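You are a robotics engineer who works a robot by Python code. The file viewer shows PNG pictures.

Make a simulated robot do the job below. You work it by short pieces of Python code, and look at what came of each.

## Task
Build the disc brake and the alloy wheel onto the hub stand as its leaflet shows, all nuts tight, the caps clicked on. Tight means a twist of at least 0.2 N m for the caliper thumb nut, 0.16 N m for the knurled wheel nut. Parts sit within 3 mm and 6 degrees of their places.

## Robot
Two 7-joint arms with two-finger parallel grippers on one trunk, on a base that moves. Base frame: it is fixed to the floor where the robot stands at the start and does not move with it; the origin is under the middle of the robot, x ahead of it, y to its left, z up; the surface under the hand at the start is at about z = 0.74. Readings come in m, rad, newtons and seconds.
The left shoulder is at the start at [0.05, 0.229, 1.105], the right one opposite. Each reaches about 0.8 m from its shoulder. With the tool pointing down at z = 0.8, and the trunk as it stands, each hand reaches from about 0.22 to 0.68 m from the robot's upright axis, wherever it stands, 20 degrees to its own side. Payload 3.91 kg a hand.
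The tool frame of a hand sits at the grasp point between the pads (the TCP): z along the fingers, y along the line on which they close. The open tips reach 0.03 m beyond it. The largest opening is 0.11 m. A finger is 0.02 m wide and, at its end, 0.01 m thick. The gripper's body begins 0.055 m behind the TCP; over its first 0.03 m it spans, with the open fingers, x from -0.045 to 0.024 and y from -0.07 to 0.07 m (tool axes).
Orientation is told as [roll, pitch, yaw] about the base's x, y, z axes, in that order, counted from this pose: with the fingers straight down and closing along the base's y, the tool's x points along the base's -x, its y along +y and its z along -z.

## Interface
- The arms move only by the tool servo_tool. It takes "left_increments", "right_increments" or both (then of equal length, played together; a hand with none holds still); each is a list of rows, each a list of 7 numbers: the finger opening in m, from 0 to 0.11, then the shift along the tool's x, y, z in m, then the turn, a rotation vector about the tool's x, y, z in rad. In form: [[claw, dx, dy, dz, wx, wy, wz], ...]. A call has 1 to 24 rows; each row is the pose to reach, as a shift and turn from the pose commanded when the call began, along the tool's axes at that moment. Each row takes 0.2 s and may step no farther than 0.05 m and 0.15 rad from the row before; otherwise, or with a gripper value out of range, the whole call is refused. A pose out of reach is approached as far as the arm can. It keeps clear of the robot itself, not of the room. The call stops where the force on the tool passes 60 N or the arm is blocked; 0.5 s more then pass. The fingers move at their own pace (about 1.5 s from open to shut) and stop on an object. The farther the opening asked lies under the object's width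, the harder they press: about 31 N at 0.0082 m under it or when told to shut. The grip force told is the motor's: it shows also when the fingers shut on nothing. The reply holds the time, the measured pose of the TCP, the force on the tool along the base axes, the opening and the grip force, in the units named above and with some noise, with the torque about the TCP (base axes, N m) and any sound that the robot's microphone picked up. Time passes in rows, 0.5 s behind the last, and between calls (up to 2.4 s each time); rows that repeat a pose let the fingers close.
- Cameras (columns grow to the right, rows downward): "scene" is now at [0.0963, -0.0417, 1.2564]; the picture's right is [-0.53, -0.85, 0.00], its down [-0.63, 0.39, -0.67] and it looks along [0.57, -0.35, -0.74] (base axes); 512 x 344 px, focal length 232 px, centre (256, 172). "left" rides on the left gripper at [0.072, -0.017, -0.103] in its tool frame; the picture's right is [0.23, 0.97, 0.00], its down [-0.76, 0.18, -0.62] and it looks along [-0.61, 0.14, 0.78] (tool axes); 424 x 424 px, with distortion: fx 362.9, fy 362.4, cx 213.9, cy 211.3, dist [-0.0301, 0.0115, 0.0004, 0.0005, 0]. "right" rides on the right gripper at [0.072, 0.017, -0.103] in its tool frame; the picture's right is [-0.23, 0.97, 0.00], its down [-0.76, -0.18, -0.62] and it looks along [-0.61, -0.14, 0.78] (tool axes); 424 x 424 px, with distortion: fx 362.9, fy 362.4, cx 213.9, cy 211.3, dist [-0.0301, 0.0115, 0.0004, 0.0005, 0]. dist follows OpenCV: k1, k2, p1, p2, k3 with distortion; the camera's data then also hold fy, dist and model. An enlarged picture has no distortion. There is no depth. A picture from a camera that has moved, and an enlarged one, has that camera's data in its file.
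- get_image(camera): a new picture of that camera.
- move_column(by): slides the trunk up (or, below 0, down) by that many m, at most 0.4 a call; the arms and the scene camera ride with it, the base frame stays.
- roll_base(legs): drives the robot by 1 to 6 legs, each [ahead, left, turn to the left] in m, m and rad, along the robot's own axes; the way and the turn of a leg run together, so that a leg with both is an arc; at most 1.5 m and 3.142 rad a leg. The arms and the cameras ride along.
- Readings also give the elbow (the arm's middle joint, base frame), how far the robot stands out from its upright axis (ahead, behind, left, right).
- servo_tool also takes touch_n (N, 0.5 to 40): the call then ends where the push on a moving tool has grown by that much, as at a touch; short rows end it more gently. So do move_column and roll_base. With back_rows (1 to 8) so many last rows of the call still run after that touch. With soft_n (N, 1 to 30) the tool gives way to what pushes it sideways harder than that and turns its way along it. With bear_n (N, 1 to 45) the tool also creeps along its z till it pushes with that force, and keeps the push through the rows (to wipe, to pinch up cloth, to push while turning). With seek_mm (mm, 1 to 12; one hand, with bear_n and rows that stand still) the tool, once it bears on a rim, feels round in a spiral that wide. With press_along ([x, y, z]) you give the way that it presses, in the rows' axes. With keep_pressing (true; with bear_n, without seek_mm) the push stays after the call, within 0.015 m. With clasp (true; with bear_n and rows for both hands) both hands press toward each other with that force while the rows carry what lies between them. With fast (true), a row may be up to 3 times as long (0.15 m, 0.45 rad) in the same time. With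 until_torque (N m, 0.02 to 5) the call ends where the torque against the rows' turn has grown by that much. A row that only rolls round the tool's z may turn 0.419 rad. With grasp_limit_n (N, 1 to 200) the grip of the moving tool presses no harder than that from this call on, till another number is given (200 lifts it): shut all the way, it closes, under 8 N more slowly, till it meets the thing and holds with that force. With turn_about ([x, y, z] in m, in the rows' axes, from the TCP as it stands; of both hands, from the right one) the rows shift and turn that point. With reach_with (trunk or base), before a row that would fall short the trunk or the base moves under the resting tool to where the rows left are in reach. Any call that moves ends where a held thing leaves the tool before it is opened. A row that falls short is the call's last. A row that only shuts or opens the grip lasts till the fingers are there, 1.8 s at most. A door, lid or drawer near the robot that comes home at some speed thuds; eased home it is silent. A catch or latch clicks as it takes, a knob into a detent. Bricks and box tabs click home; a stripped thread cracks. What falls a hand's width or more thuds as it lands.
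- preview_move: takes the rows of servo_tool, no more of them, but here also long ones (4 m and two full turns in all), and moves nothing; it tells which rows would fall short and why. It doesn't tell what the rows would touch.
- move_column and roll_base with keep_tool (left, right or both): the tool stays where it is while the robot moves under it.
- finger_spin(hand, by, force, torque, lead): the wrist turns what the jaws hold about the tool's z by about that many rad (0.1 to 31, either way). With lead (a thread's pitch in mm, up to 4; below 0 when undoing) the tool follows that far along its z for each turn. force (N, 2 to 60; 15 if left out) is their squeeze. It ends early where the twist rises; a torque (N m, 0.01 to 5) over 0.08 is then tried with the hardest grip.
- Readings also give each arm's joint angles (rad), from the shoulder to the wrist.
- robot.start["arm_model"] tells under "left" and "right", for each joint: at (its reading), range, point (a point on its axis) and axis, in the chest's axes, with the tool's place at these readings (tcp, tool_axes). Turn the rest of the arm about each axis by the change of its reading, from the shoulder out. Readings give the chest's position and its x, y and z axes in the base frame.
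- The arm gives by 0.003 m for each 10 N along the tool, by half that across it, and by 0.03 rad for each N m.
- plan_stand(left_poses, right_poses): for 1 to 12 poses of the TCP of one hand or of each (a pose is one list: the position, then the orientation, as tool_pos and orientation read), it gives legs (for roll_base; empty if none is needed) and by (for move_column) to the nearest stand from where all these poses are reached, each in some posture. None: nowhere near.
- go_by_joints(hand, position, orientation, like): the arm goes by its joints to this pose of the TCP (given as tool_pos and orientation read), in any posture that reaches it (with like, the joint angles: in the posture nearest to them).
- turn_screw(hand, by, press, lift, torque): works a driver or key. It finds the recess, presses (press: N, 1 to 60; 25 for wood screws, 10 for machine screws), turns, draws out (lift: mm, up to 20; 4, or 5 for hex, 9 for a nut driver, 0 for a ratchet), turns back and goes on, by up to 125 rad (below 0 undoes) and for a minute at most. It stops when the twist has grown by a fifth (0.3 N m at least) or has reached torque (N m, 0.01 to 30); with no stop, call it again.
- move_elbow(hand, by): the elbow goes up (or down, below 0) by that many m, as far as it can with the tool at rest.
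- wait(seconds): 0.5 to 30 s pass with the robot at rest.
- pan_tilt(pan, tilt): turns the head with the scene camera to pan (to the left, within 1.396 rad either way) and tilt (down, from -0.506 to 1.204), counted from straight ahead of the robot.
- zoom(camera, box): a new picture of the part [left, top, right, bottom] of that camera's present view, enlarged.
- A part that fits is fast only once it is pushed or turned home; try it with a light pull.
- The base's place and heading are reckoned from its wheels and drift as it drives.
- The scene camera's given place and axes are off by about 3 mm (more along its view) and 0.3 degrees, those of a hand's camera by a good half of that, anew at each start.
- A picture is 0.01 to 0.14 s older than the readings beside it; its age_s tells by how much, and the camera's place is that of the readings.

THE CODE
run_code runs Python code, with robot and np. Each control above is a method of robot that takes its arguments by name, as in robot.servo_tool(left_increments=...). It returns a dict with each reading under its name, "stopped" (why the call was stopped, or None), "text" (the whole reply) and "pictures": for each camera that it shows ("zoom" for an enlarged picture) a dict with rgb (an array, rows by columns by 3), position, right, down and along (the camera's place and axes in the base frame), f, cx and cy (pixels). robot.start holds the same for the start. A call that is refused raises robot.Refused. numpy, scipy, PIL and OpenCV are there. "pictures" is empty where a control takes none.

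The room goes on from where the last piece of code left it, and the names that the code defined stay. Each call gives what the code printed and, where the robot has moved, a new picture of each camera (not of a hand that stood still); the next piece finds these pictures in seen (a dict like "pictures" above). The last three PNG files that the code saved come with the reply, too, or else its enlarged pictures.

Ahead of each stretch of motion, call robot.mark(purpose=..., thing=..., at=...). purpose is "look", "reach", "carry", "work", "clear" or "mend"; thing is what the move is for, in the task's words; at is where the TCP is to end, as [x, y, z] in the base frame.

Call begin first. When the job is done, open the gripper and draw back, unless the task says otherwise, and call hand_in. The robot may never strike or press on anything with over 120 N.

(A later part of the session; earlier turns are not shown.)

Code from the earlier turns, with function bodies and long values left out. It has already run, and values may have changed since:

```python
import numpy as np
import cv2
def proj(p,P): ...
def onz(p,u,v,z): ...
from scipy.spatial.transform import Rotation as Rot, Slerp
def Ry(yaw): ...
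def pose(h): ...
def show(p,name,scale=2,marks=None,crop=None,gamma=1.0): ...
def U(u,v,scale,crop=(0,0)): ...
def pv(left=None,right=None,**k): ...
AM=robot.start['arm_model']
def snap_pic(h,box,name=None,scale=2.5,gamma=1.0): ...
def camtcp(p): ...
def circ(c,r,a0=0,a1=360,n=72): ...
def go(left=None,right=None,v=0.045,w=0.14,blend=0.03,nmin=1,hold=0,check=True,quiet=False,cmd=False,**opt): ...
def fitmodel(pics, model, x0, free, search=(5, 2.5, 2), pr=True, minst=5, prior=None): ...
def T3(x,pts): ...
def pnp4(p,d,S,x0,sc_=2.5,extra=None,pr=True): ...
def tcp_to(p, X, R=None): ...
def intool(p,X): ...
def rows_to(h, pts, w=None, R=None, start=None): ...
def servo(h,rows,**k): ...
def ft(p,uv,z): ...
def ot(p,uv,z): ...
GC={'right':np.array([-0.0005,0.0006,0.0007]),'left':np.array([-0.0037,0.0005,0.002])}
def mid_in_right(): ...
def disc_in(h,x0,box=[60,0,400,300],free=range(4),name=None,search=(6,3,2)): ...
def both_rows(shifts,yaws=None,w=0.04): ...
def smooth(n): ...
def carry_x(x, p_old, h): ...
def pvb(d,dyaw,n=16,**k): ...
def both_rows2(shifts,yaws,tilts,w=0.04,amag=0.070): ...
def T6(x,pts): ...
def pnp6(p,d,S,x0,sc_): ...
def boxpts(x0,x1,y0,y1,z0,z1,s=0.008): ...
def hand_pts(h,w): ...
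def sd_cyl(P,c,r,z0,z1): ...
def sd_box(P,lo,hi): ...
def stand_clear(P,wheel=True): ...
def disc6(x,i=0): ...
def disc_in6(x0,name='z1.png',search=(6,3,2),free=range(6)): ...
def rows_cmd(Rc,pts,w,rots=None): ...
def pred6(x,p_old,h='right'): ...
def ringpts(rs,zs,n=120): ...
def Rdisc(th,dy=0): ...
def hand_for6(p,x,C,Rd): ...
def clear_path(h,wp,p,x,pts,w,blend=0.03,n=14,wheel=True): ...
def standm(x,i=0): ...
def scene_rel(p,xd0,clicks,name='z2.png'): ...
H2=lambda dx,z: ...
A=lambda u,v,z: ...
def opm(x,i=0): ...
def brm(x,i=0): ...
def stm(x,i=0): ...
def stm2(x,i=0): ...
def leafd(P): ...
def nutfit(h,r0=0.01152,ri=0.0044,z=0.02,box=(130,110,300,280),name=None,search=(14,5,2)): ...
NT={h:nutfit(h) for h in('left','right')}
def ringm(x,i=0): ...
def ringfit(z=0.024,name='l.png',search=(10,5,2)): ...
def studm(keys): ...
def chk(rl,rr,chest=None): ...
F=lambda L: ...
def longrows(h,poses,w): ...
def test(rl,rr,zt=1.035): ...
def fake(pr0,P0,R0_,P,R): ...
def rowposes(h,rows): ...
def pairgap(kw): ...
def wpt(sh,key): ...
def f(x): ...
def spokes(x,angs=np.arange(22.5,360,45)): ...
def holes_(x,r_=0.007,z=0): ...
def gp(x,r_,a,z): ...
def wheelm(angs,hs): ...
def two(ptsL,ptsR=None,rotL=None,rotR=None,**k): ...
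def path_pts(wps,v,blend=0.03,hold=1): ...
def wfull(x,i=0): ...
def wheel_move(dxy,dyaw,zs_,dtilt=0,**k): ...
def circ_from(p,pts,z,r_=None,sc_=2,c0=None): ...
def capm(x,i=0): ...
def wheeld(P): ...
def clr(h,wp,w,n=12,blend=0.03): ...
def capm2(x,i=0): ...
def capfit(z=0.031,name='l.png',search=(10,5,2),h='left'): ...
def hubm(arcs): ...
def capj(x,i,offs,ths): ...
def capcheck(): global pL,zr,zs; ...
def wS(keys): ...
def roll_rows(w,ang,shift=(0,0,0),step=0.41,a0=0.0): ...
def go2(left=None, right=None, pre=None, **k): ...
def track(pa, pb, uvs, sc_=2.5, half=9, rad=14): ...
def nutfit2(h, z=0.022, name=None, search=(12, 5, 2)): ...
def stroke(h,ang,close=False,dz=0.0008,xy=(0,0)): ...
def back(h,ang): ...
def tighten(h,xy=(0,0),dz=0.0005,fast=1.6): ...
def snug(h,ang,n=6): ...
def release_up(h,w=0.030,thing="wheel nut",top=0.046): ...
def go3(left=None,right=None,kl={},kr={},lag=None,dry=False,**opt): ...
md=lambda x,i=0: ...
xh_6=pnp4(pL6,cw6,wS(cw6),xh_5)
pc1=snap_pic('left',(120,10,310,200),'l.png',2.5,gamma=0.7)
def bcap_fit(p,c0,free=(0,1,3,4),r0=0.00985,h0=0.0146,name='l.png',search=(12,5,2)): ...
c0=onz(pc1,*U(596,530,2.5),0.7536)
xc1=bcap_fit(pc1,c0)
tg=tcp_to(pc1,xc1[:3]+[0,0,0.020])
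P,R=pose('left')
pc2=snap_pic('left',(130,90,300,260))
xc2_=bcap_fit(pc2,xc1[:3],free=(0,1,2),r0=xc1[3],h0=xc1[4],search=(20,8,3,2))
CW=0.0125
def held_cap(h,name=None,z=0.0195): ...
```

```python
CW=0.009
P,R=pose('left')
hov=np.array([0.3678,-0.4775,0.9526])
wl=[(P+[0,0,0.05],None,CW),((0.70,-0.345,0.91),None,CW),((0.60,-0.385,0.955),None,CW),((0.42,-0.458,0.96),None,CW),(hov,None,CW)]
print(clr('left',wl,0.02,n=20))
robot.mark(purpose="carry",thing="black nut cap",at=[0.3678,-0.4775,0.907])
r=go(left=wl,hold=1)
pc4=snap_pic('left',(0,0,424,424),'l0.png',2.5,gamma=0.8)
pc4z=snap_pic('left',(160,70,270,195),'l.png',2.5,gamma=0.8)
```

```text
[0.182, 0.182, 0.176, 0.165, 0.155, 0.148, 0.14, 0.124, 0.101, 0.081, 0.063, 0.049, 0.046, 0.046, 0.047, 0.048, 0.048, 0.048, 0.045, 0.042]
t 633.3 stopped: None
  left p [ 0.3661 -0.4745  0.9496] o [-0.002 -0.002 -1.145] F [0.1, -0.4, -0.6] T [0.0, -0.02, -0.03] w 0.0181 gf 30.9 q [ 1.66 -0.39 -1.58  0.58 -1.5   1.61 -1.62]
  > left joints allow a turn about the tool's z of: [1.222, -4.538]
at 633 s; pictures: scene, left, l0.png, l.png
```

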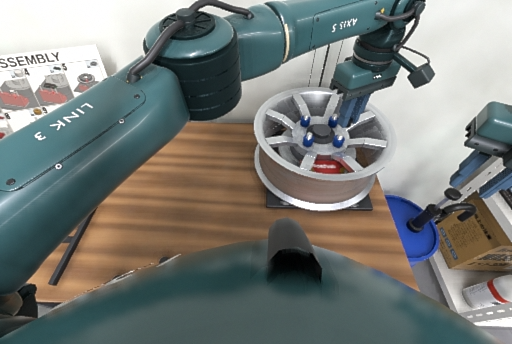

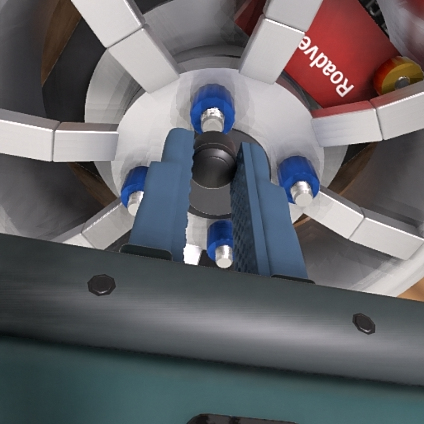

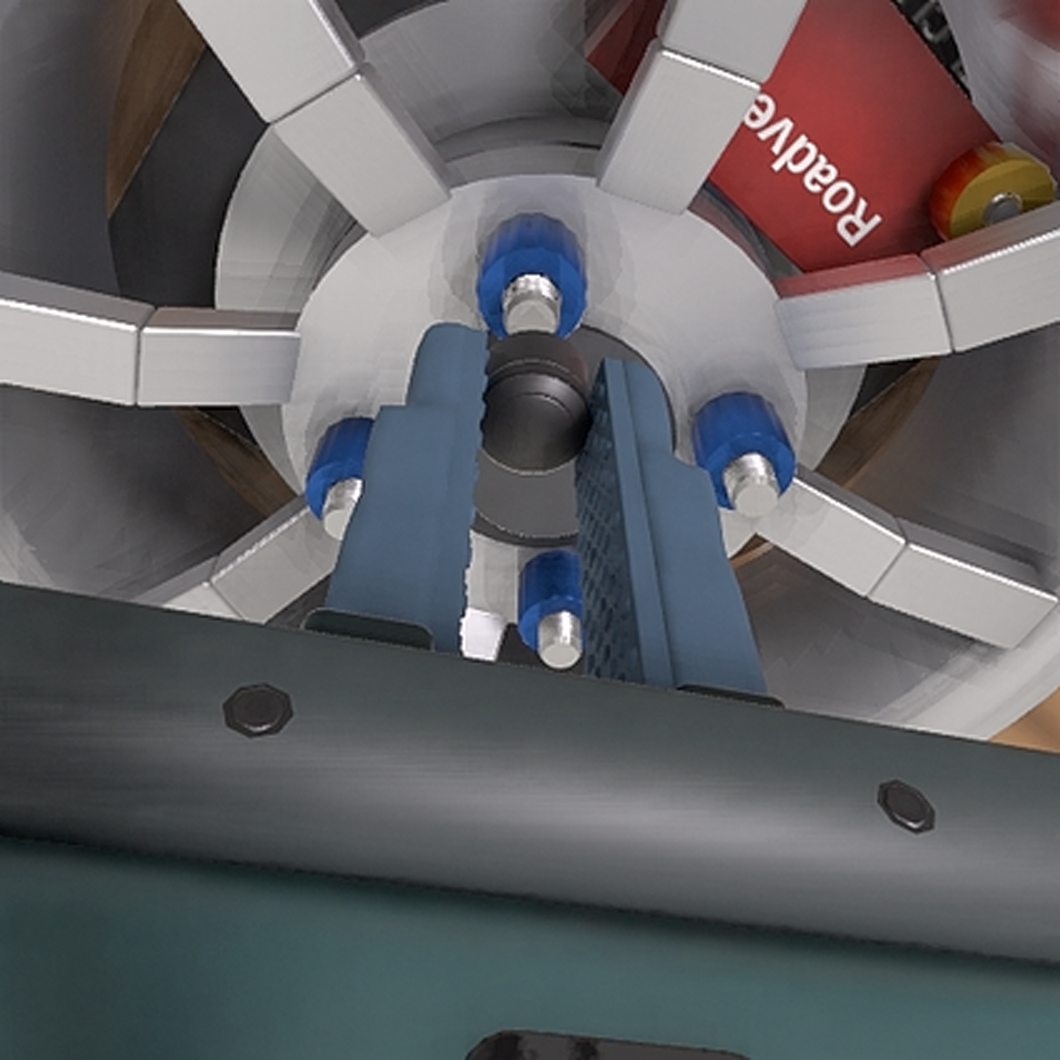

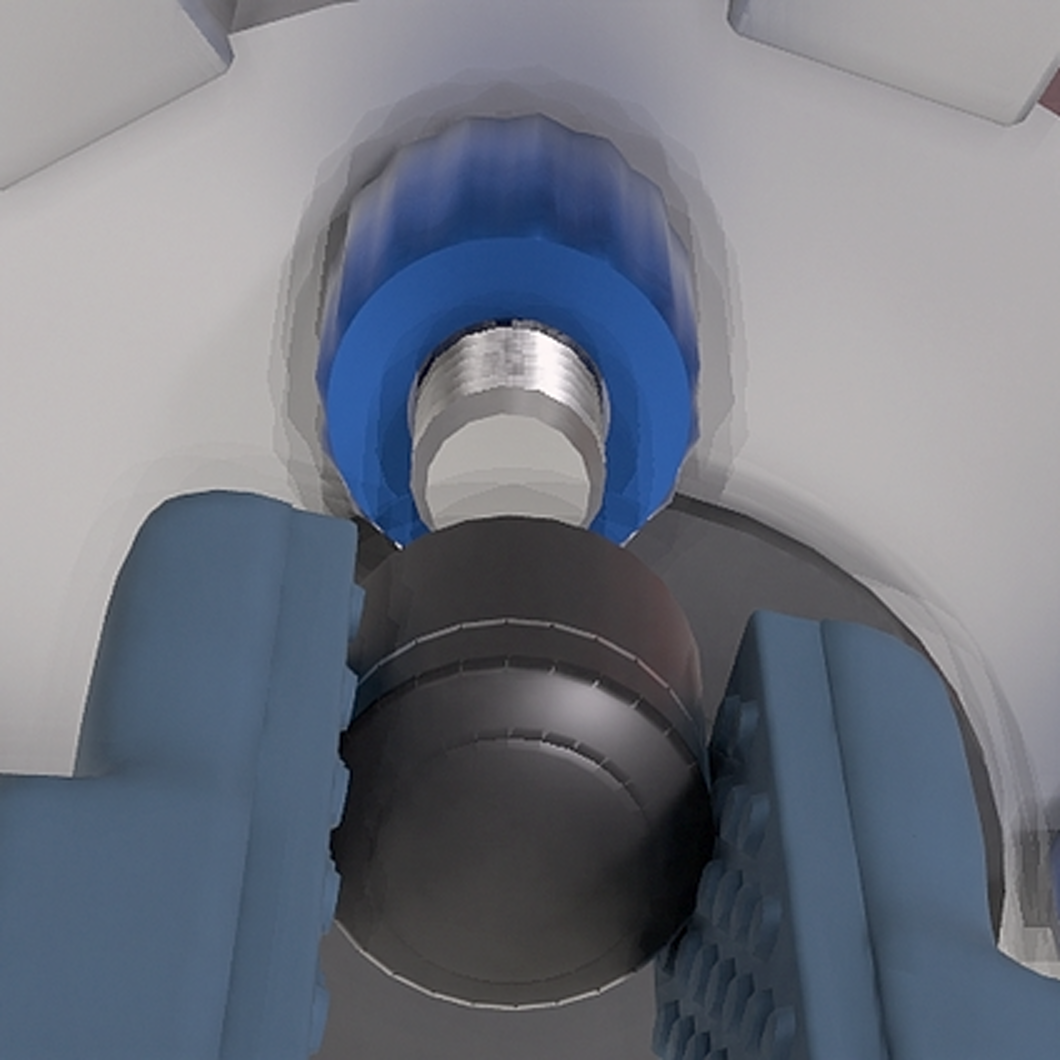

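```python
cw7={('r',157.5,1):(375,236),('r',157.5,-1):(450,198),('k',157.5,1):(271,123),('k',157.5,-1):(358,73),
('r',112.5,1):(599,188),('r',112.5,-1):(680,214),('k',112.5,1):(663,52),('k',112.5,-1):(760,88),
('r',202.5,1):(292,400),('r',202.5,-1):(300,334),('k',202.5,1):(136,404),('k',202.5,-1):(139,326),
('r',67.5,1):(776,298),('r',67.5,-1):(795,368),('k',67.5,1):(934,272),('k',67.5,-1):(953,352),
('k',22.5,1):(905,542),('k',22.5,-1):(868,596),('e',22.5,1):(1055,598),('e',22.5,-1):(1012,648),('s',45):(756,499),('s',315):(559,650)}
xh_7=pnp4(pc4,cw7,wS(cw7),xh_6)
def stud_vs_cap(h,pz,xh,ang,tipvis=True,name=None):
    tip=T3(xh,np.array([wS([('s',ang)])[('s',ang)]]))[0]
    th=np.degrees(np.arctan2(*(np.array(pz['position'])-tip)[[1,0]]))
    def md(x,i=0):
        m=[(circ(x-[0,0,0.0115],0.0115,th-70,th+70,n=40),False,0)]
        if tipvis: m+=[(circ(x,0.005,th-90,th+90,n=30),False,0),(circ(x-[0,0,0.0115],0.0064,th-60,th+60,n=16),False,0)]
        return m
    x=fitmodel([pz],md,tip,[0,1],search=(5,3,2),minst=3)
    ct=camtcp(pz)+pz['R']@NT[h]; thc=np.degrees(np.arctan2(*(np.array(pz['position'])-ct)[[1,0]]))
    mc=lambda y,i=0:[(circ(y,xc1[3],thc+130,thc+230,n=30),False,0),(circ(y-[0,0,xc1[4]],xc1[3],thc-45,thc+45,n=30),False,0)]
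    ct2=fitmodel([pz],mc,ct,[0,1],search=(4,2),minst=3,pr=False)
    cb=ct2-[0,0,xc1[4]]
    print('model tip',tip.round(4),'fit',x.round(4),'cap shift',(ct2-ct).round(4),'tip - mouth',(x-cb).round(4))
    show(pz,name or h[0]+'.png',2.5,marks=[m[0] for m in md(x)]+[m[0] for m in mc(ct2)]+[circ(x,0.005),circ(x-[0,0,0.032],0.0115,th-90,th+90)],gamma=0.8)
    return x-cb
d=stud_vs_cap('left',pc4z,xh_7,135)
```

```text
[ 0.4036 -0.5197  0.8502 -0.0558] rms 0.81
fit n 82 mad px 0.26 [ 0.3709 -0.4821  0.8822]
model tip [ 0.3702 -0.4824  0.8822] fit [ 0.3709 -0.4821  0.8822] cap shift [-0. -0.  0.] tip - mouth [ 0.0027 -0.0042 -0.0331]
at 633 s; pictures: l.png
```

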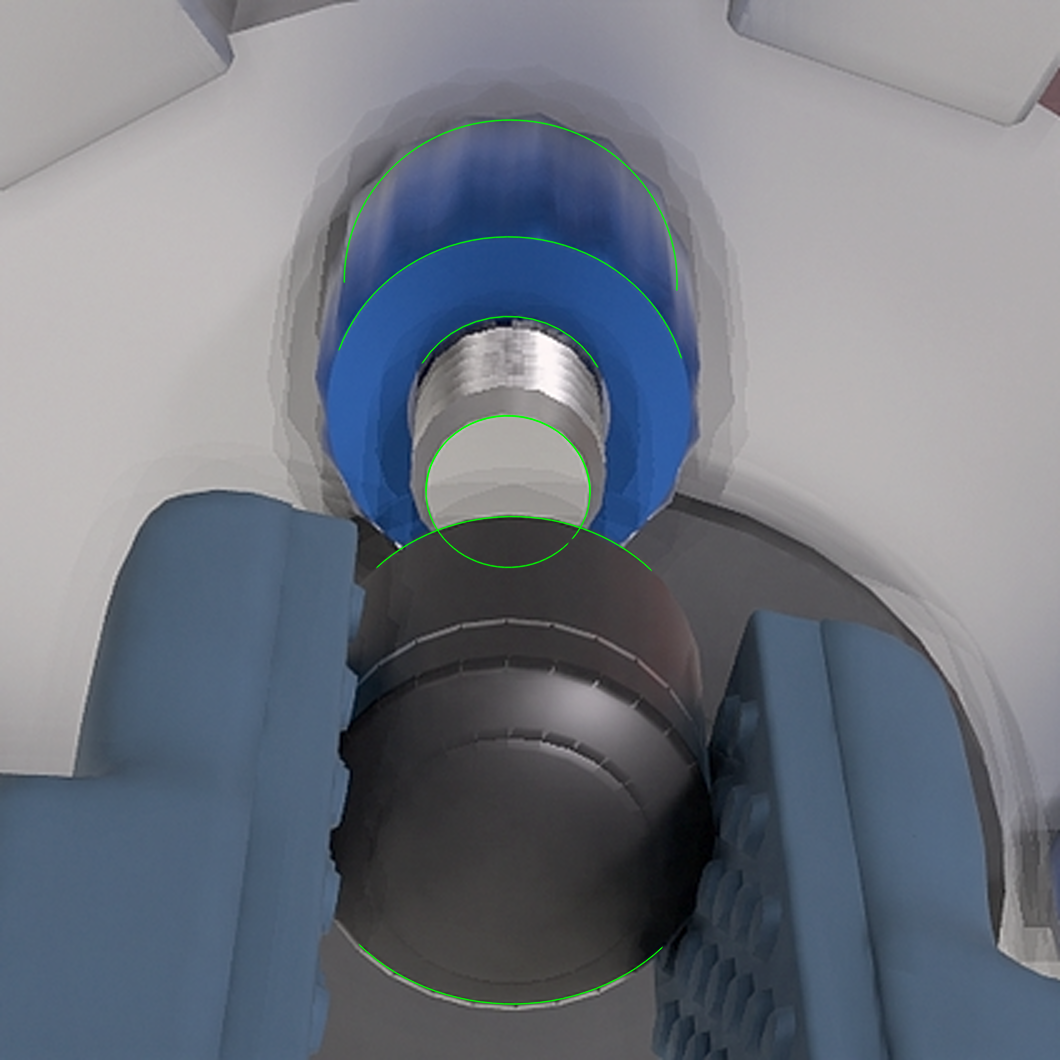

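```python
P,R=pose('left'); d_=d*[0.85,0.85,1]
r=go(left=[(P+[d_[0],d_[1],-0.016],None),(P+d_+[0,0,0.003],None)],v=0.012,blend=0.008,hold=1)
pc5=snap_pic('left',(0,0,424,424),'l0.png',2.5,gamma=0.8)
def predict_clicks(pa,xa,pb,clicks):
    # where the clicked corners should lie in picture pb, refined by corner matching
    S=wS(clicks); out={}
    A=cv2.cvtColor(np.ascontiguousarray(pa['rgb']),cv2.COLOR_RGB2GRAY).astype(np.float32); B=cv2.cvtColor(np.ascontiguousarray(pb['rgb']),cv2.COLOR_RGB2GRAY).astype(np.float32)
    for k,uv in clicks.items():
        X=T3(xa,np.array([S[k]]))[0]; ua=np.array(U(*uv,2.5)); ub=proj(pb,X)[0]+(ua-proj(pa,X)[0])
        s=np.linalg.norm(X-pa['position'])/np.linalg.norm(X-pb['position'])
        if not(12<ub[0]<412 and 12<ub[1]<412 and 10<ua[0]<414): continue
        half,rad=8,9
        M=np.array([[1/(4*s),0,ua[0]-half/s],[0,1/(4*s),ua[1]-half/s]]); T=cv2.warpAffine(A,M,(8*half+1,)*2,flags=cv2.INTER_CUBIC|cv2.WARP_INVERSE_MAP,borderMode=cv2.BORDER_REPLICATE)
        M=np.array([[.25,0,ub[0]-half-rad],[0,.25,ub[1]-half-rad]]); Sx=cv2.warpAffine(B,M,(8*(half+rad)+1,)*2,flags=cv2.INTER_CUBIC|cv2.WARP_INVERSE_MAP,borderMode=cv2.BORDER_REPLICATE)
        m=cv2.matchTemplate(Sx,T,cv2.TM_CCOEFF_NORMED); _,mx,_,loc=cv2.minMaxLoc(m)
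        if mx>0.92: u=ub+np.array(loc)/4-rad; out[k]=tuple((u+0.5)*2.5-0.5)
    return out
cw8=predict_clicks(pc4,xh_7,pc5,cw7); print(len(cw8))
xh_8=pnp4(pc5,cw8,wS(cw8),xh_7)
pc5z=snap_pic('left',(160,80,270,195))
d=stud_vs_cap('left',pc5z,xh_8,135,tipvis=False)
```

```text
t 634.3 stopped: None
  left p [ 0.369  -0.4785  0.9202] o [-0.002 -0.002 -1.143] F [-0.6, -0.5, 1.1] T [0.0, -0.01, -0.02] w 0.0181 gf 31.5 q [ 1.6  -0.37 -1.61  0.6  -1.52  1.57 -1.62]
  > left joints allow a turn about the tool's z of: [1.396, -4.538]
16
[ 0.4027 -0.5196  0.8502 -0.056 ] rms 0.89
fit n 34 mad px 0.20 [ 0.37   -0.482   0.8822]
model tip [ 0.3693 -0.4823  0.8822] fit [ 0.37   -0.482   0.8822] cap shift [-0.0002 -0.      0.    ] tip - mouth [-0.0011 -0.0004 -0.002 ]
at 634 s; pictures: scene, left, l0.png, l.png
```

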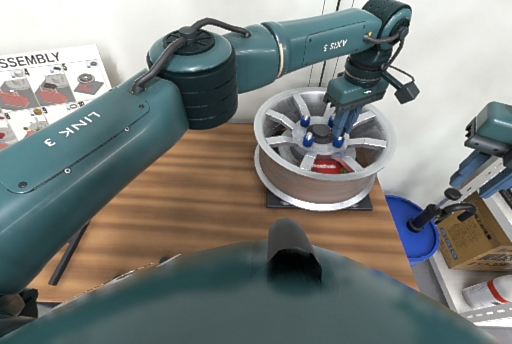

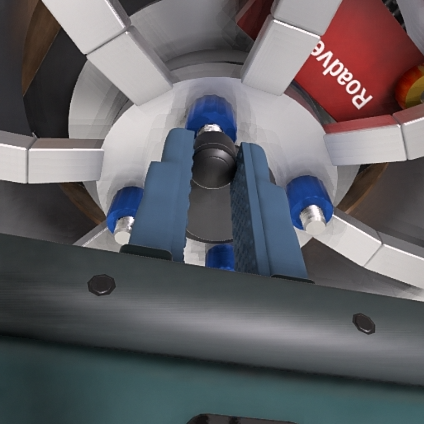

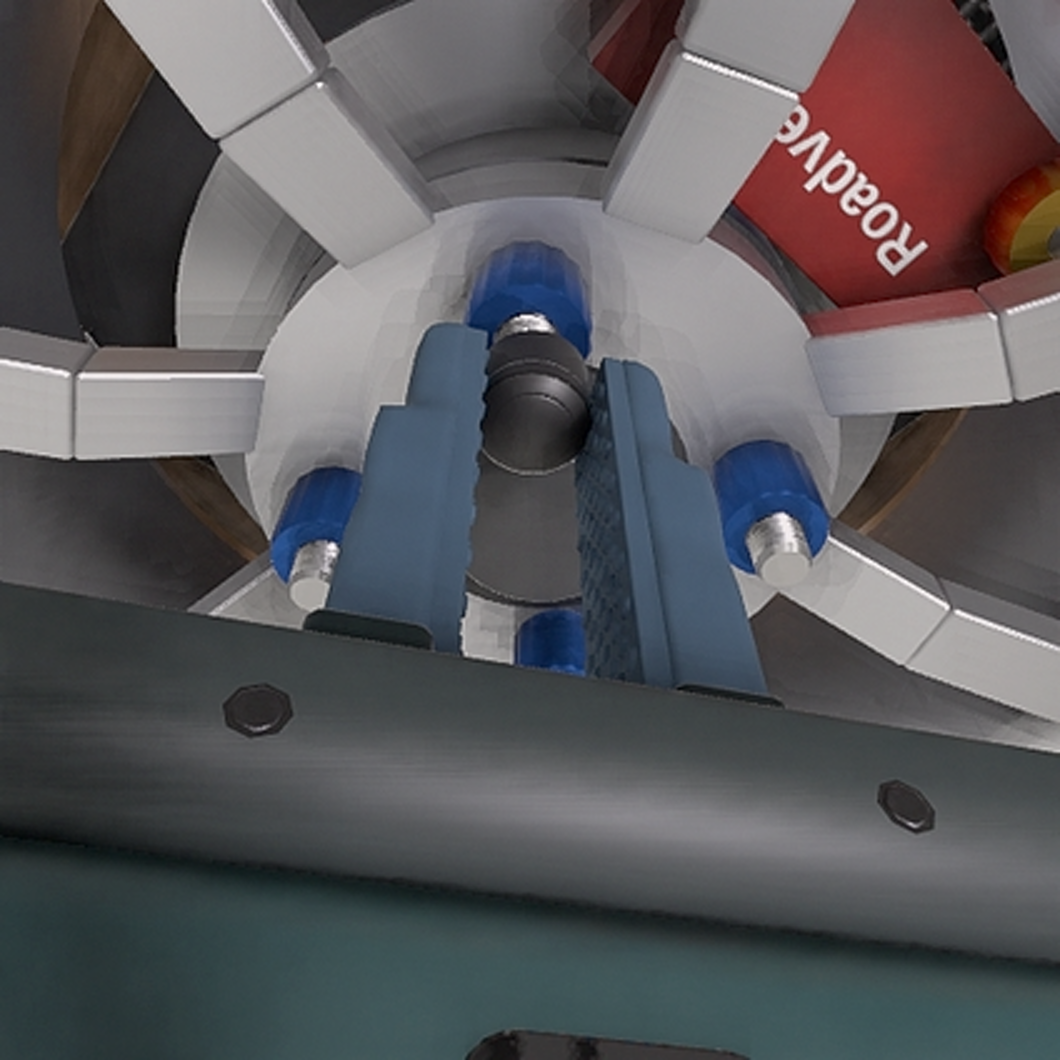

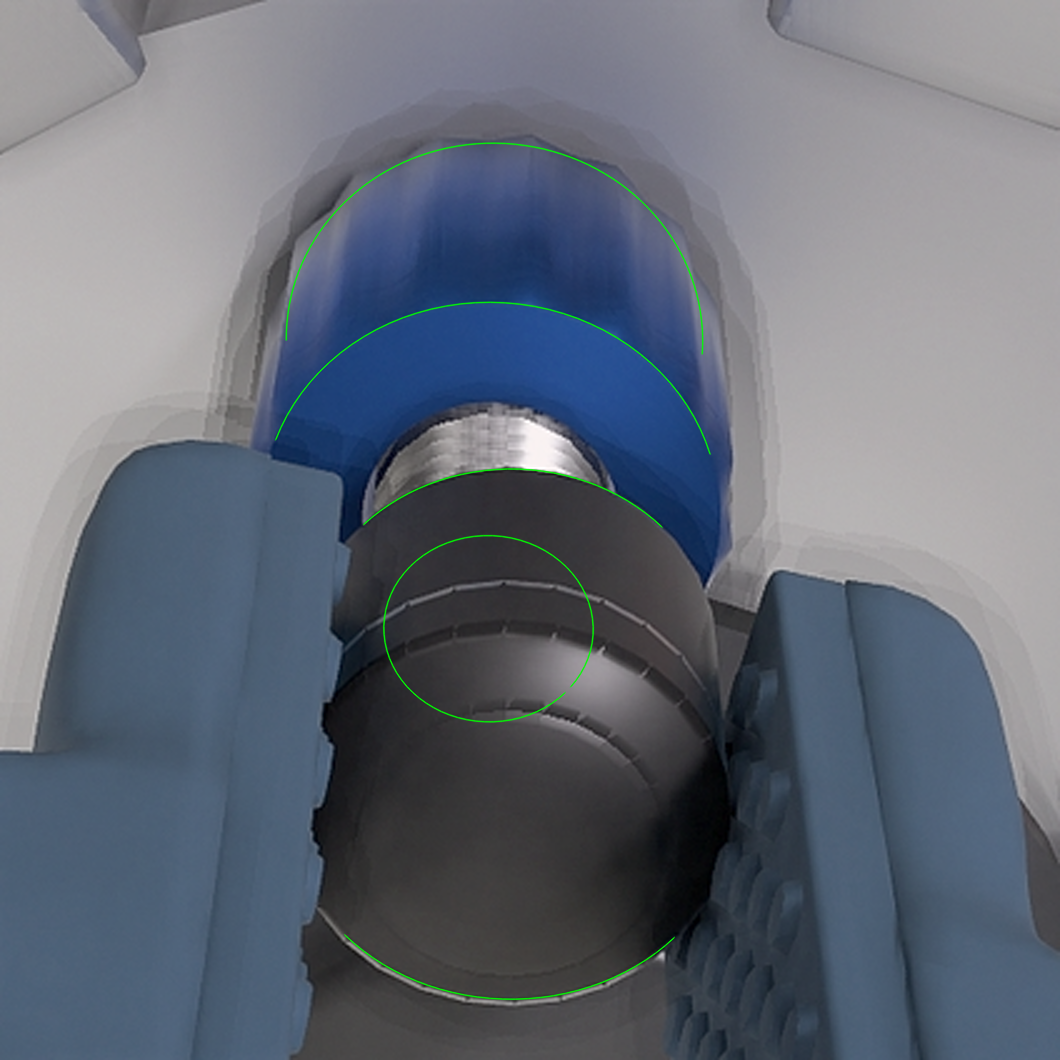

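```python
robot.mark(purpose="work",thing="black nut cap",at=[0.368,-0.479,0.907])
dx,dy=-0.0010,-0.0004
pts=[[dx,dy,0]]+[[dx,dy,-z] for z in (0.001,0.003,0.005,0.007,0.009,0.011,0.013,0.015)]
r=servo('left',rows_to('left',pts),touch_n=6)
def cap_gap(h,pa,xa,clicks,ang):
    p=snap_pic(h,(0,0,424,424)); c=predict_clicks(pa,xa,p,clicks); x=pnp4(p,c,wS(c),xa)
    pz=snap_pic(h,(160,85,270,195)); d=stud_vs_cap(h,pz,x,ang,tipvis=False); return p,x,c,d
pc6,xh_9,cw9,d=cap_gap('left',pc5,xh_8,cw8,135)
```

```text
t 635.9 stopped: stopped in row 5 (left hand): the force on the tool changed by as much as was asked; the commanded pose now lies on the row's line, as far along as the tool got
  left p [ 0.3689 -0.4784  0.9201] o [-0.002  0.    -1.145] F [0.5, -0.2, 1.4] T [-0.01, 0.01, -0.01] w 0.0181 gf 30.7 q [ 1.6  -0.38 -1.61  0.6  -1.52  1.57 -1.62]
  > left joints allow a turn about the tool's z of: [1.222, -4.538]
  > stopped in row 5 (left hand): the force on the tool changed by as much as was asked; the commanded pose now lies on the row's line, as far along as the tool got
[ 0.4026 -0.5196  0.8503 -0.0558] rms 0.91
fit n 35 mad px 0.24 [ 0.37   -0.482   0.8823]
model tip [ 0.3693 -0.4823  0.8823] fit [ 0.37   -0.482   0.8823] cap shift [ 0.0001 -0.0002  0.    ] tip - mouth [-0.001  -0.0004 -0.0019]
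at 636 s; pictures: scene, l.png
```

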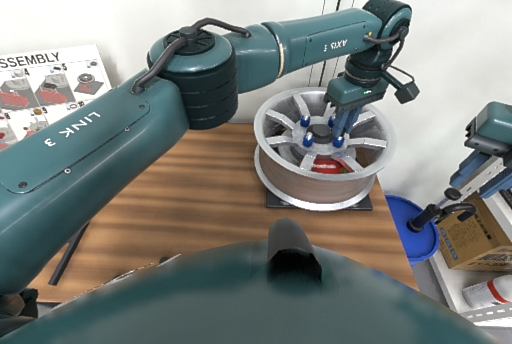

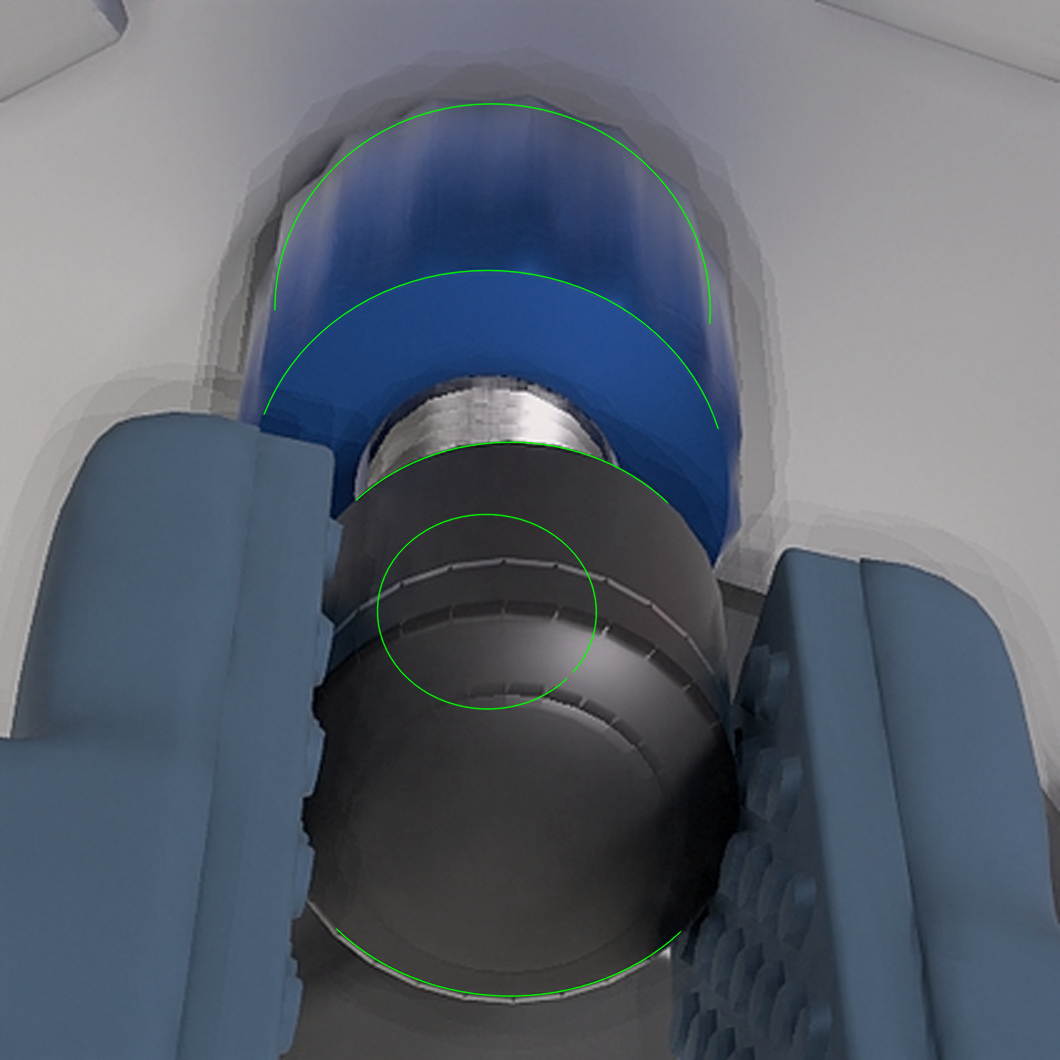

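```python
dx,dy=-0.0013,-0.0005
pts=[[dx*0.6,dy*0.6,0.0015],[dx,dy,0.0015],[dx,dy,0.0005]]+[[dx,dy,-z] for z in (0.001,0.003,0.005,0.007,0.009,0.011,0.013)]
r=servo('left',rows_to('left',pts),touch_n=6)
pc6,xh_9,cw9,d=cap_gap('left',pc5,xh_8,cw8,135)
```

```text
t 637.7 stopped: stopped in row 7 (left hand): the force on the tool changed by as much as was asked; the commanded pose now lies on the row's line, as far along as the tool got
  left p [ 0.3679 -0.4792  0.9206] o [-0.002  0.    -1.145] F [-0.9, 0.0, 0.9] T [-0.02, 0.01, 0.03] w 0.0181 gf 31.0 q [ 1.6  -0.39 -1.61  0.56 -1.52  1.57 -1.64]
  > left joints allow a turn about the tool's z of: [1.222, -4.538]
  > stopped in row 7 (left hand): the force on the tool changed by as much as was asked; the commanded pose now lies on the row's line, as far along as the tool got
[ 0.4026 -0.5198  0.8492 -0.0558] rms 0.90
fit n 35 mad px 0.24 [ 0.37   -0.4822  0.8812]
model tip [ 0.3693 -0.4826  0.8812] fit [ 0.37   -0.4822  0.8812] cap shift [-0.0002 -0.      0.    ] tip - mouth [ 0.0009  0.0008 -0.0021]
at 638 s; pictures: scene, l.png
```

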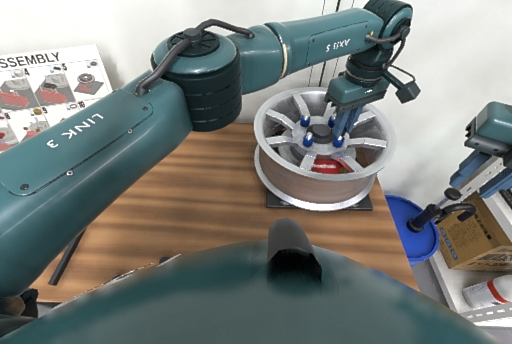

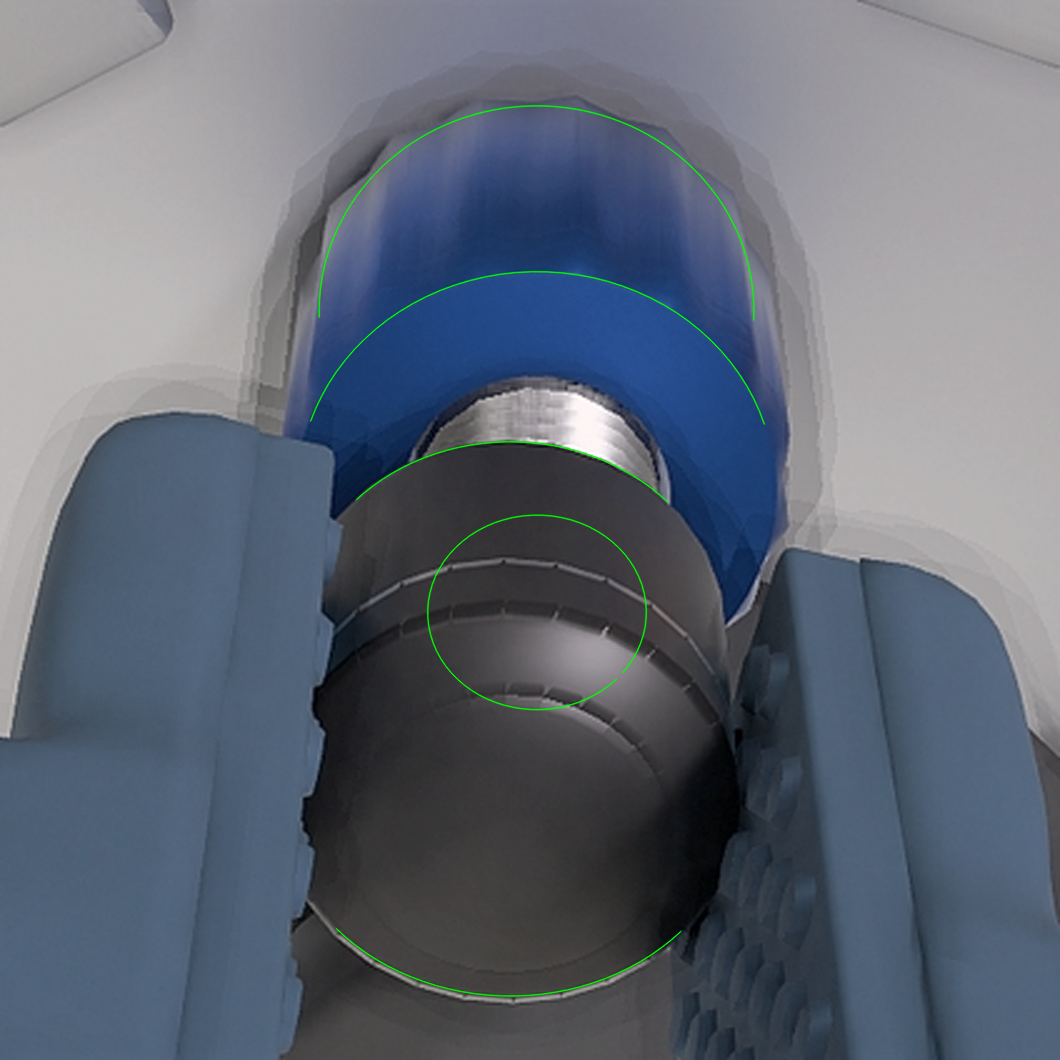

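```python
r=servo('left',[[CW,0,0,0,0,0,0]]*4,bear_n=22,seek_mm=3)
print(r['text'][-900:])
pc6,xh_9,cw9,d=cap_gap('left',pc5,xh_8,cw8,135)
```

```text
t 640.9 stopped: stopped in row 4 (left hand): it sank and bears again, or is held from two sides; the commanded pose is now the measured one
  left p [ 0.3683 -0.4777  0.9094] o [-0.004 -0.002 -1.14 ] F [-0.2, 3.8, 1.5] T [0.1, -0.01, -0.05] w 0.0181 gf 30.6 q [ 1.58 -0.38 -1.61  0.59 -1.52  1.55 -1.62]
  > left joints allow a turn about the tool's z of: [1.222, -4.538]
  > the left tool went since the first touch: [-0.0002, 0.0016, -0.011]
  > heard: snap
  > stopped in row 4 (left hand): it sank and bears again, or is held from two sides; the commanded pose is now the measured one
ght_tool_pos: [0.2216, -0.2931, 0.9659]
right_orientation: [0.003, 0.0, 0.996]
right_force: [0.8, 0.1, -0.6]
right_mean force: [0.06, -0.06, 0.05]
right_torque: [0.03, 0.01, -0.01]
right_grip_width: 0.0306
right_gripper_force: 0.1
right_joint angles: [1.436, 1.299, -1.22, 2.19, -1.471, 1.777, 1.349]
right_elbow: [0.0308, -0.0676, 1.097]
left joints allow a turn about the tool's z of: [1.222, -4.538]
the left tool went since the first touch: [-0.0002, 0.0016, -0.011]
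trunk travel left (down, up): [-0.322, 0.181]
robot x, y, heading: [0.5684, 0.0157, -1.693]
stands out: [0.567, 0.295, 0.295, 0.588]
chest position: [0.5698, 0.0189, 1.1016]
chest axes: [[-0.1197, -0.9928, 0.0006], [0.9928, -0.1197, 0.0], [0.0001, 0.0006, 1.0]]
head pan, tilt: [0.099, 0.899]
heard: snap
stopped in row 4 (left hand): it sank and bears again, or is held from two sides; the commanded pose is now the measured one
[ 0.4038 -0.5204  0.8509 -0.0553] rms 1.00
fit n 33 mad px 0.24 [ 0.3712 -0.4828  0.8829]
model tip [ 0.3704 -0.4831  0.8829] fit [ 0.3712 -0.4828  0.8829] cap shift [-0.0002 -0.0002  0.    ] tip - mouth [ 0.0003 -0.0003  0.009 ]
at 641 s; pictures: scene, left, l.png
```

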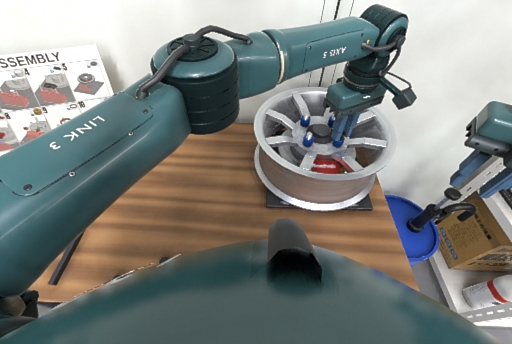

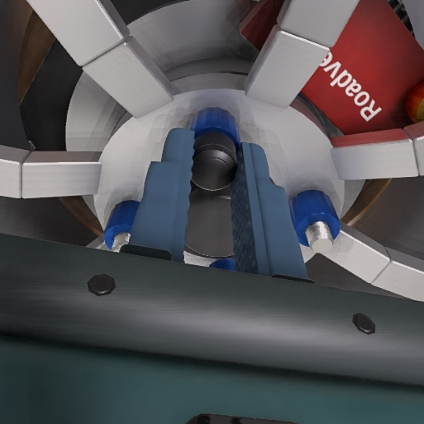

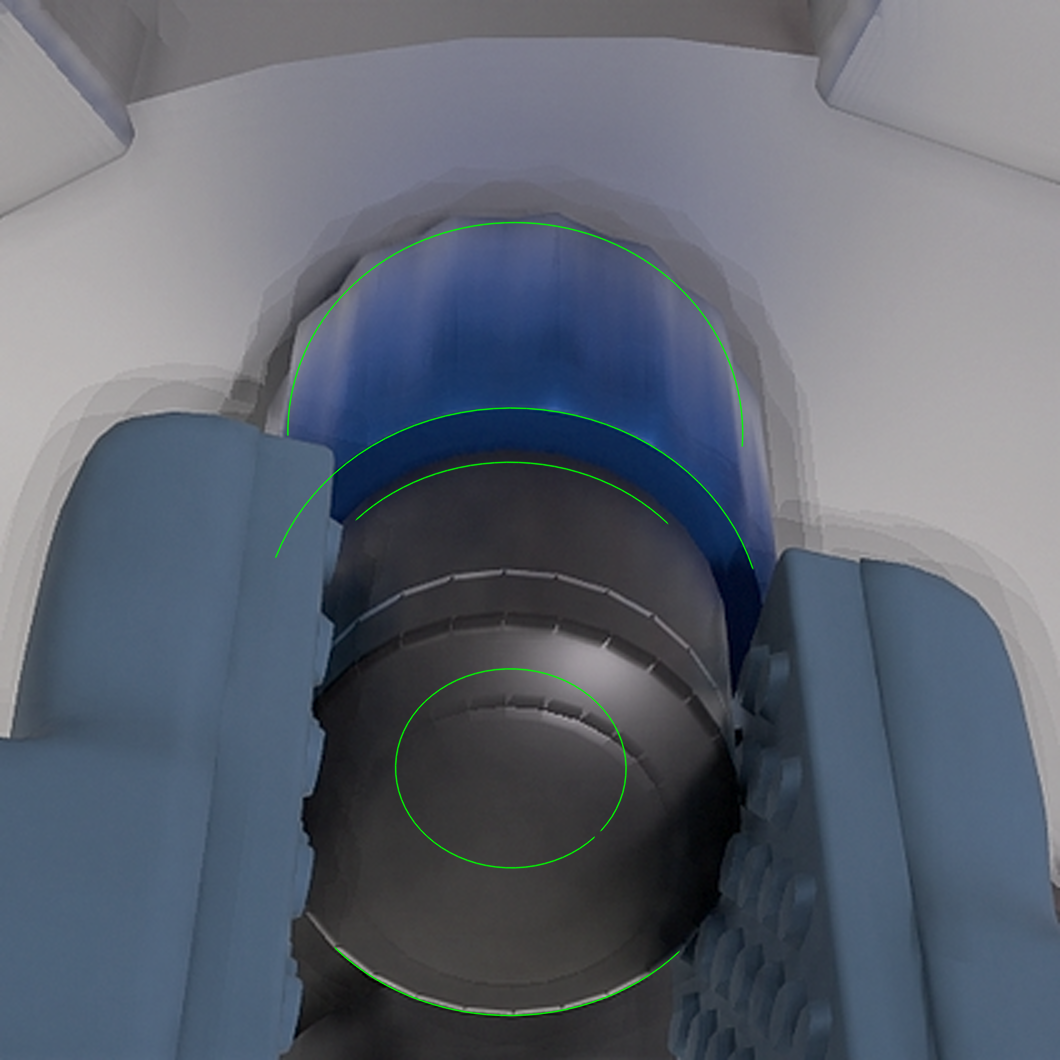

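```python
def light_pull(h,dz=0.003):
    r=servo(h,rows_to(h,[[0,0,dz*0.4],[0,0,dz*0.8],[0,0,dz],[0,0,dz],[0,0,dz]])); print('   mean force',r.get(h+'_mean force'),r.get('heard')); return r
r=light_pull('left')
pc7,xh_10,cw10,d=cap_gap('left',pc5,xh_8,cw8,135)
```

```text
t 642.0 stopped: None
  left p [ 0.3682 -0.4778  0.9094] o [-0.002  0.004 -1.142] F [0.1, 4.4, -2.4] T [0.07, -0.02, -0.01] w 0.0181 gf 31.1 q [ 1.58 -0.38 -1.61  0.58 -1.52  1.55 -1.63]
  > left joints allow a turn about the tool's z of: [1.222, -4.538]
   mean force [0.25, 4.87, -1.78] None
[ 0.4025 -0.5211  0.8496 -0.0578] rms 1.01
fit n 33 mad px 0.22 [ 0.37   -0.4835  0.8816]
model tip [ 0.3693 -0.4838  0.8816] fit [ 0.37   -0.4835  0.8816] cap shift [-0.0003 -0.0002  0.    ] tip - mouth [ 0.0006 -0.0006  0.0092]
at 642 s; pictures: scene, l.png
```

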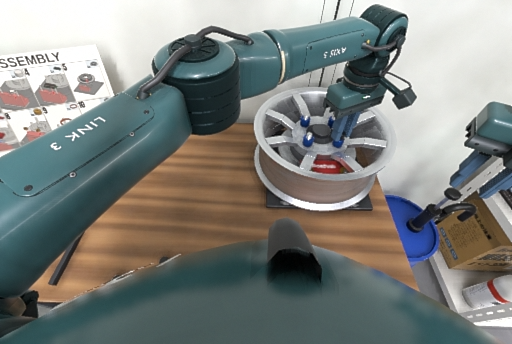

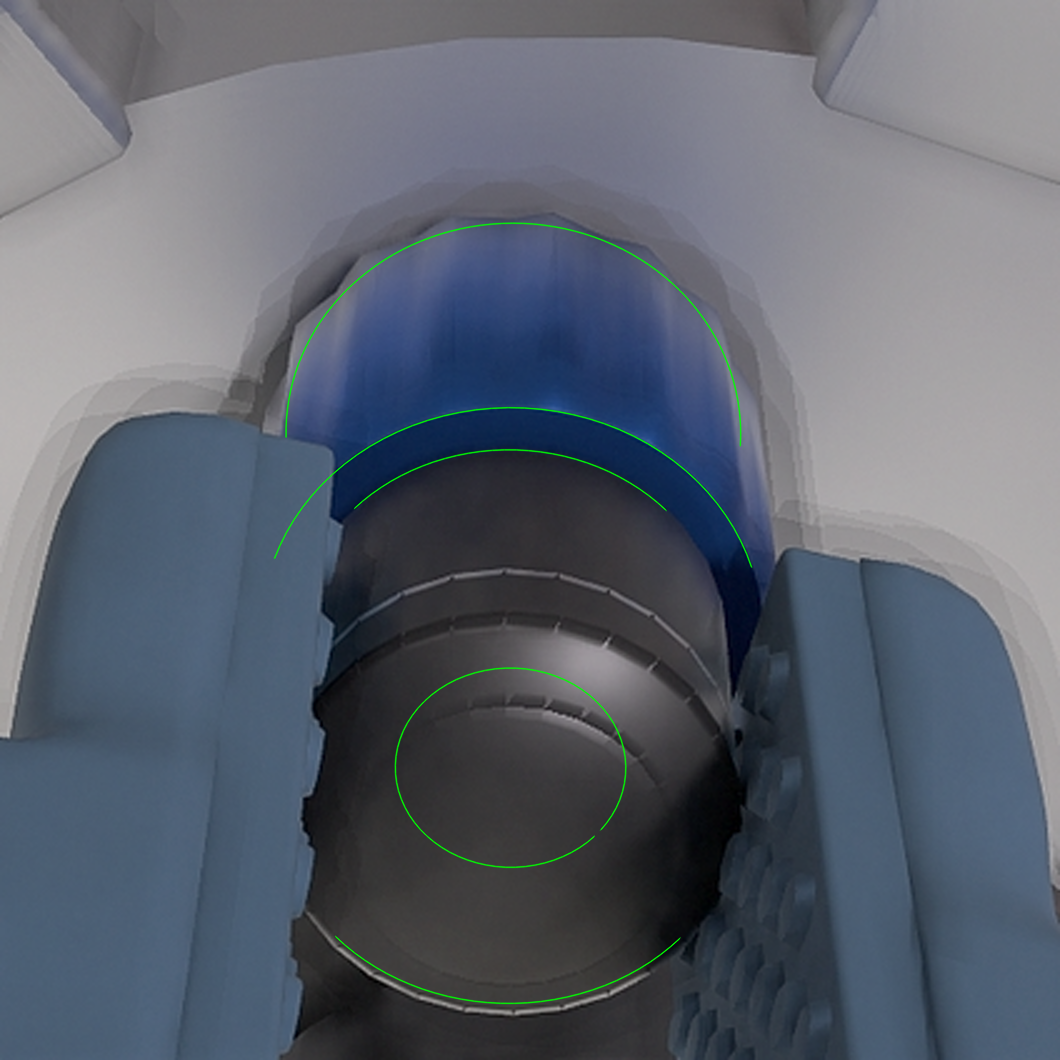

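```python
release_up('left',w=0.028,thing="black nut cap",top=0.04)
capD=np.array([0.84,-0.21,0.7536])
wl=[((0.40,-0.46,0.957),None,0.04),((0.60,-0.35,0.955),None,0.04),((0.81,-0.23,0.885),None,0.04),((capD[0],capD[1],0.828),None,0.04)]
print(clr('left',wl,0.04,n=16)); pv(left=wl)
```

```text
t 644.5 stopped: None
  left p [ 0.3653 -0.4787  0.9505] o [-0.002  0.004 -1.142] F [0.4, -0.1, -0.2] T [0.02, 0.0, -0.01] w 0.0281 gf 0.0 q [ 1.66 -0.41 -1.58  0.54 -1.49  1.62 -1.65]
  > left joints allow a turn about the tool's z of: [1.222, -4.538]
[0.039, 0.045, 0.046, 0.045, 0.045, 0.045, 0.053, 0.078, 0.109, 0.143, 0.178, 0.206, 0.237, 0.268, 0.291, 0.31]
15 left hand would fall short: row 11, 12, 13, 14, 15 (row 11: joint 4 at its end (1 is at the shoulder); short by 0.034 m and 0.0 rad; the last pose is in reach with the trunk moved by 0.1 m; with reach_with the robot looks for a place from which the rows are in reach)
at 644 s; pictures: scene, left
```

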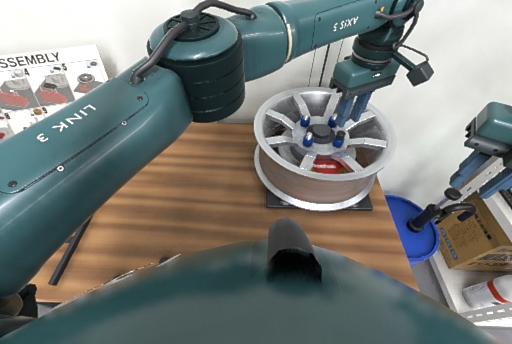

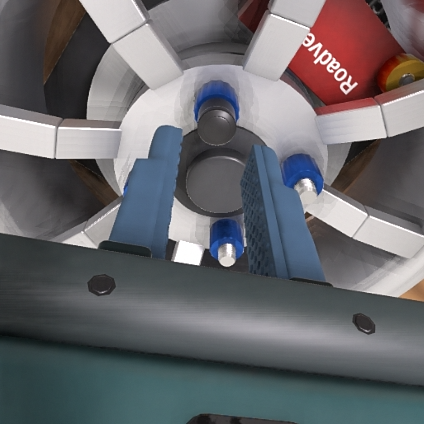

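```python
def prev_long(h,wps):
    P0,R0_=pose(h); rows=[]
    for p,yaw in wps:
        rows.append([0.04]+[float(a) for a in R0_.T@(np.array(p)-P0)]+[float(a) for a in Rot.from_matrix(R0_.T@Ry(yaw)).as_rotvec()])
    return robot.preview_move(**{h+'_increments':rows})['text']
for yaw in (-1.14,0,1.0):
    print('L',yaw,prev_long('left',[((0.6,-0.35,0.955),yaw),((0.84,-0.3,0.86),yaw),((0.84,-0.21,0.81),yaw),((0.84,-0.21,0.774),yaw)]))
print(robot.plan_stand(left_poses=[[0.84,-0.21,0.828,0,0,-1.14],[0.84,-0.21,0.774,0,0,-1.14],[0.438,-0.4825,0.955,0,0,-1.14],[0.438,-0.4825,0.907,0,0,-1.14]])['text'])
for c in [(0.705,-0.21),(0.755,-0.243),(0.84,-0.21)]:
  for yaw in (1.5,2.2,3.0):
    print(c,yaw,robot.plan_stand(right_poses=[[c[0],c[1],0.828,0,0,yaw],[c[0],c[1],0.774,0,0,yaw]])['text'][:200])
```

```text
L -1.14 left hand would fall short: row 3, 4 (row 3: joint 4 at its end (1 is at the shoulder); short by 0.07 m and 0.0 rad; the last pose is in reach with the trunk moved by 0.05 m; with reach_with the robot looks for a place from which the rows are in reach)
L 0 left hand would fall short: row 3, 4 (row 3: joint 4 at its end (1 is at the shoulder); short by 0.068 m and 0.0 rad; the last pose is in reach with the trunk moved by 0.05 m; with reach_with the robot looks for a place from which the rows are in reach)
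L 1.0 left hand would fall short: row 3, 4 (row 3: joint 4 at its end (1 is at the shoulder); short by 0.068 m and 0.0 rad; the last pose is in reach with the trunk moved by 0.05 m; with reach_with the robot looks for a place from which the rows are in reach)
legs: [[-0.075, -0.075, 0.0], [0.0, 0.0, -0.524]]
by: 0.0
(0.705, -0.21) 1.5 legs: []
by: 0.0
(0.705, -0.21) 2.2 legs: []
by: 0.0
(0.705, -0.21) 3.0 legs: []
by: 0.0
(0.755, -0.243) 1.5 legs: [[-0.075, 0.075, 0.0]]
by: 0.0
(0.755, -0.243) 2.2 legs: [[-0.075, 0.075, 0.0]]
by: 0.0
(0.755, -0.243) 3.0 legs: [[-0.075, 0.075, 0.0]]
by: 0.0
(0.84, -0.21) 1.5 legs: [[-0.075, 0.075, 0.0], [0.0, 0.0, 0.262]]
by: 0.0
(0.84, -0.21) 2.2 legs: [[-0.075, 0.075, 0.0], [0.0, 0.0, 0.262]]
by: 0.0
(0.84, -0.21) 3.0 legs: [[-0.075, 0.075, 0.0], [0.0, 0.0, 0.262]]
by: 0.0
at 644 s; pictures: scene
```

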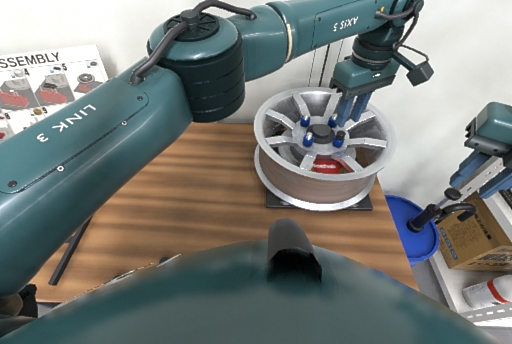

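```python
for c in [(0.755,-0.243)]:
  for yaw in (-2.5,-2,-1.5,-1,-0.5,0,0.5,1.0):
    print(c,yaw,robot.plan_stand(right_poses=[[c[0],c[1],0.828,0,0,yaw],[c[0],c[1],0.774,0,0,yaw]])['text'][:200].replace('\n',' '),'|',robot.plan_stand(right_poses=[[c[0],c[1],0.774,0,0,yaw]])['text'][:200].replace('\n',' '))
print([ (j['range']) for j in AM['right']['joints']] if 'joints' in AM['right'] else AM['right'])
```

```text
(0.755, -0.243) -2.5 legs: [[-0.075, 0.075, 0.0]] by: 0.0 | legs: [[-0.075, 0.075, 0.0]] by: 0.0
(0.755, -0.243) -2 legs: [[-0.075, 0.075, 0.0]] by: 0.0 | legs: [[-0.075, 0.075, 0.0]] by: 0.0
(0.755, -0.243) -1.5 legs: [[-0.075, 0.075, 0.0]] by: 0.0 | legs: [[-0.075, 0.075, 0.0]] by: 0.0
(0.755, -0.243) -1 legs: [[-0.075, 0.075, 0.0]] by: 0.0 | legs: [[-0.075, 0.075, 0.0]] by: 0.0
(0.755, -0.243) -0.5 legs: [[-0.075, 0.075, 0.0]] by: 0.0 | legs: [[-0.075, 0.075, 0.0]] by: 0.0
(0.755, -0.243) 0 legs: [[-0.075, 0.075, 0.0]] by: 0.0 | legs: [[-0.075, 0.075, 0.0]] by: 0.0
(0.755, -0.243) 0.5 legs: [[-0.075, 0.075, 0.0]] by: 0.0 | legs: [[-0.075, 0.075, 0.0]] by: 0.0
(0.755, -0.243) 1.0 legs: [[-0.075, 0.075, 0.0]] by: 0.0 | legs: [[-0.075, 0.075, 0.0]] by: 0.0
{'at': [-0.07191, 2.02964, 0.37193, 2.05844, -1.03341, 1.59122, -2.54452], 'range': [[-1.15192, 2.96706], [-0.40143, 2.56563], [-2.56563, 2.56563], [0.03491, 2.51327], [-2.86234, 2.86234], [-2.00713, 2.00713], [-3.00197, 3.00197]], 'point': [[0.05, -0.1646, 0.0], [0.05, -0.229, 0.0], [0.053, -0.3124, 0.0411], [0.0789, -0.5037, 0.1421], [0.1678, -0.4641, 0.1543], [0.3364, -0.3494, 0.1586], [0.3364, -0.3493, 0.1036]], 'axis': [[0.0, -1.0, 0.0], [-0.9974, 0.0, 0.0719], [0.0318, -0.8966, 0.4417], [-0.3025, 0.4126, 0.8592], [0.8267, 0.5623, 0.021], [-0.5624, 0.8269, 0.0007], [0.0001, 0.0009, -1.0]], 'slides':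 [False, False, False, False, False, False, False], 'tcp': [0.3364, -0.3492, -0.0314], 'tool_axes': [[-1.0, -0.0002, -0.0001], [-0.0002, 1.0, 0.0009], [0.0001, 0.0009, -1.0]]}
at 644 s; pictures: scene
```

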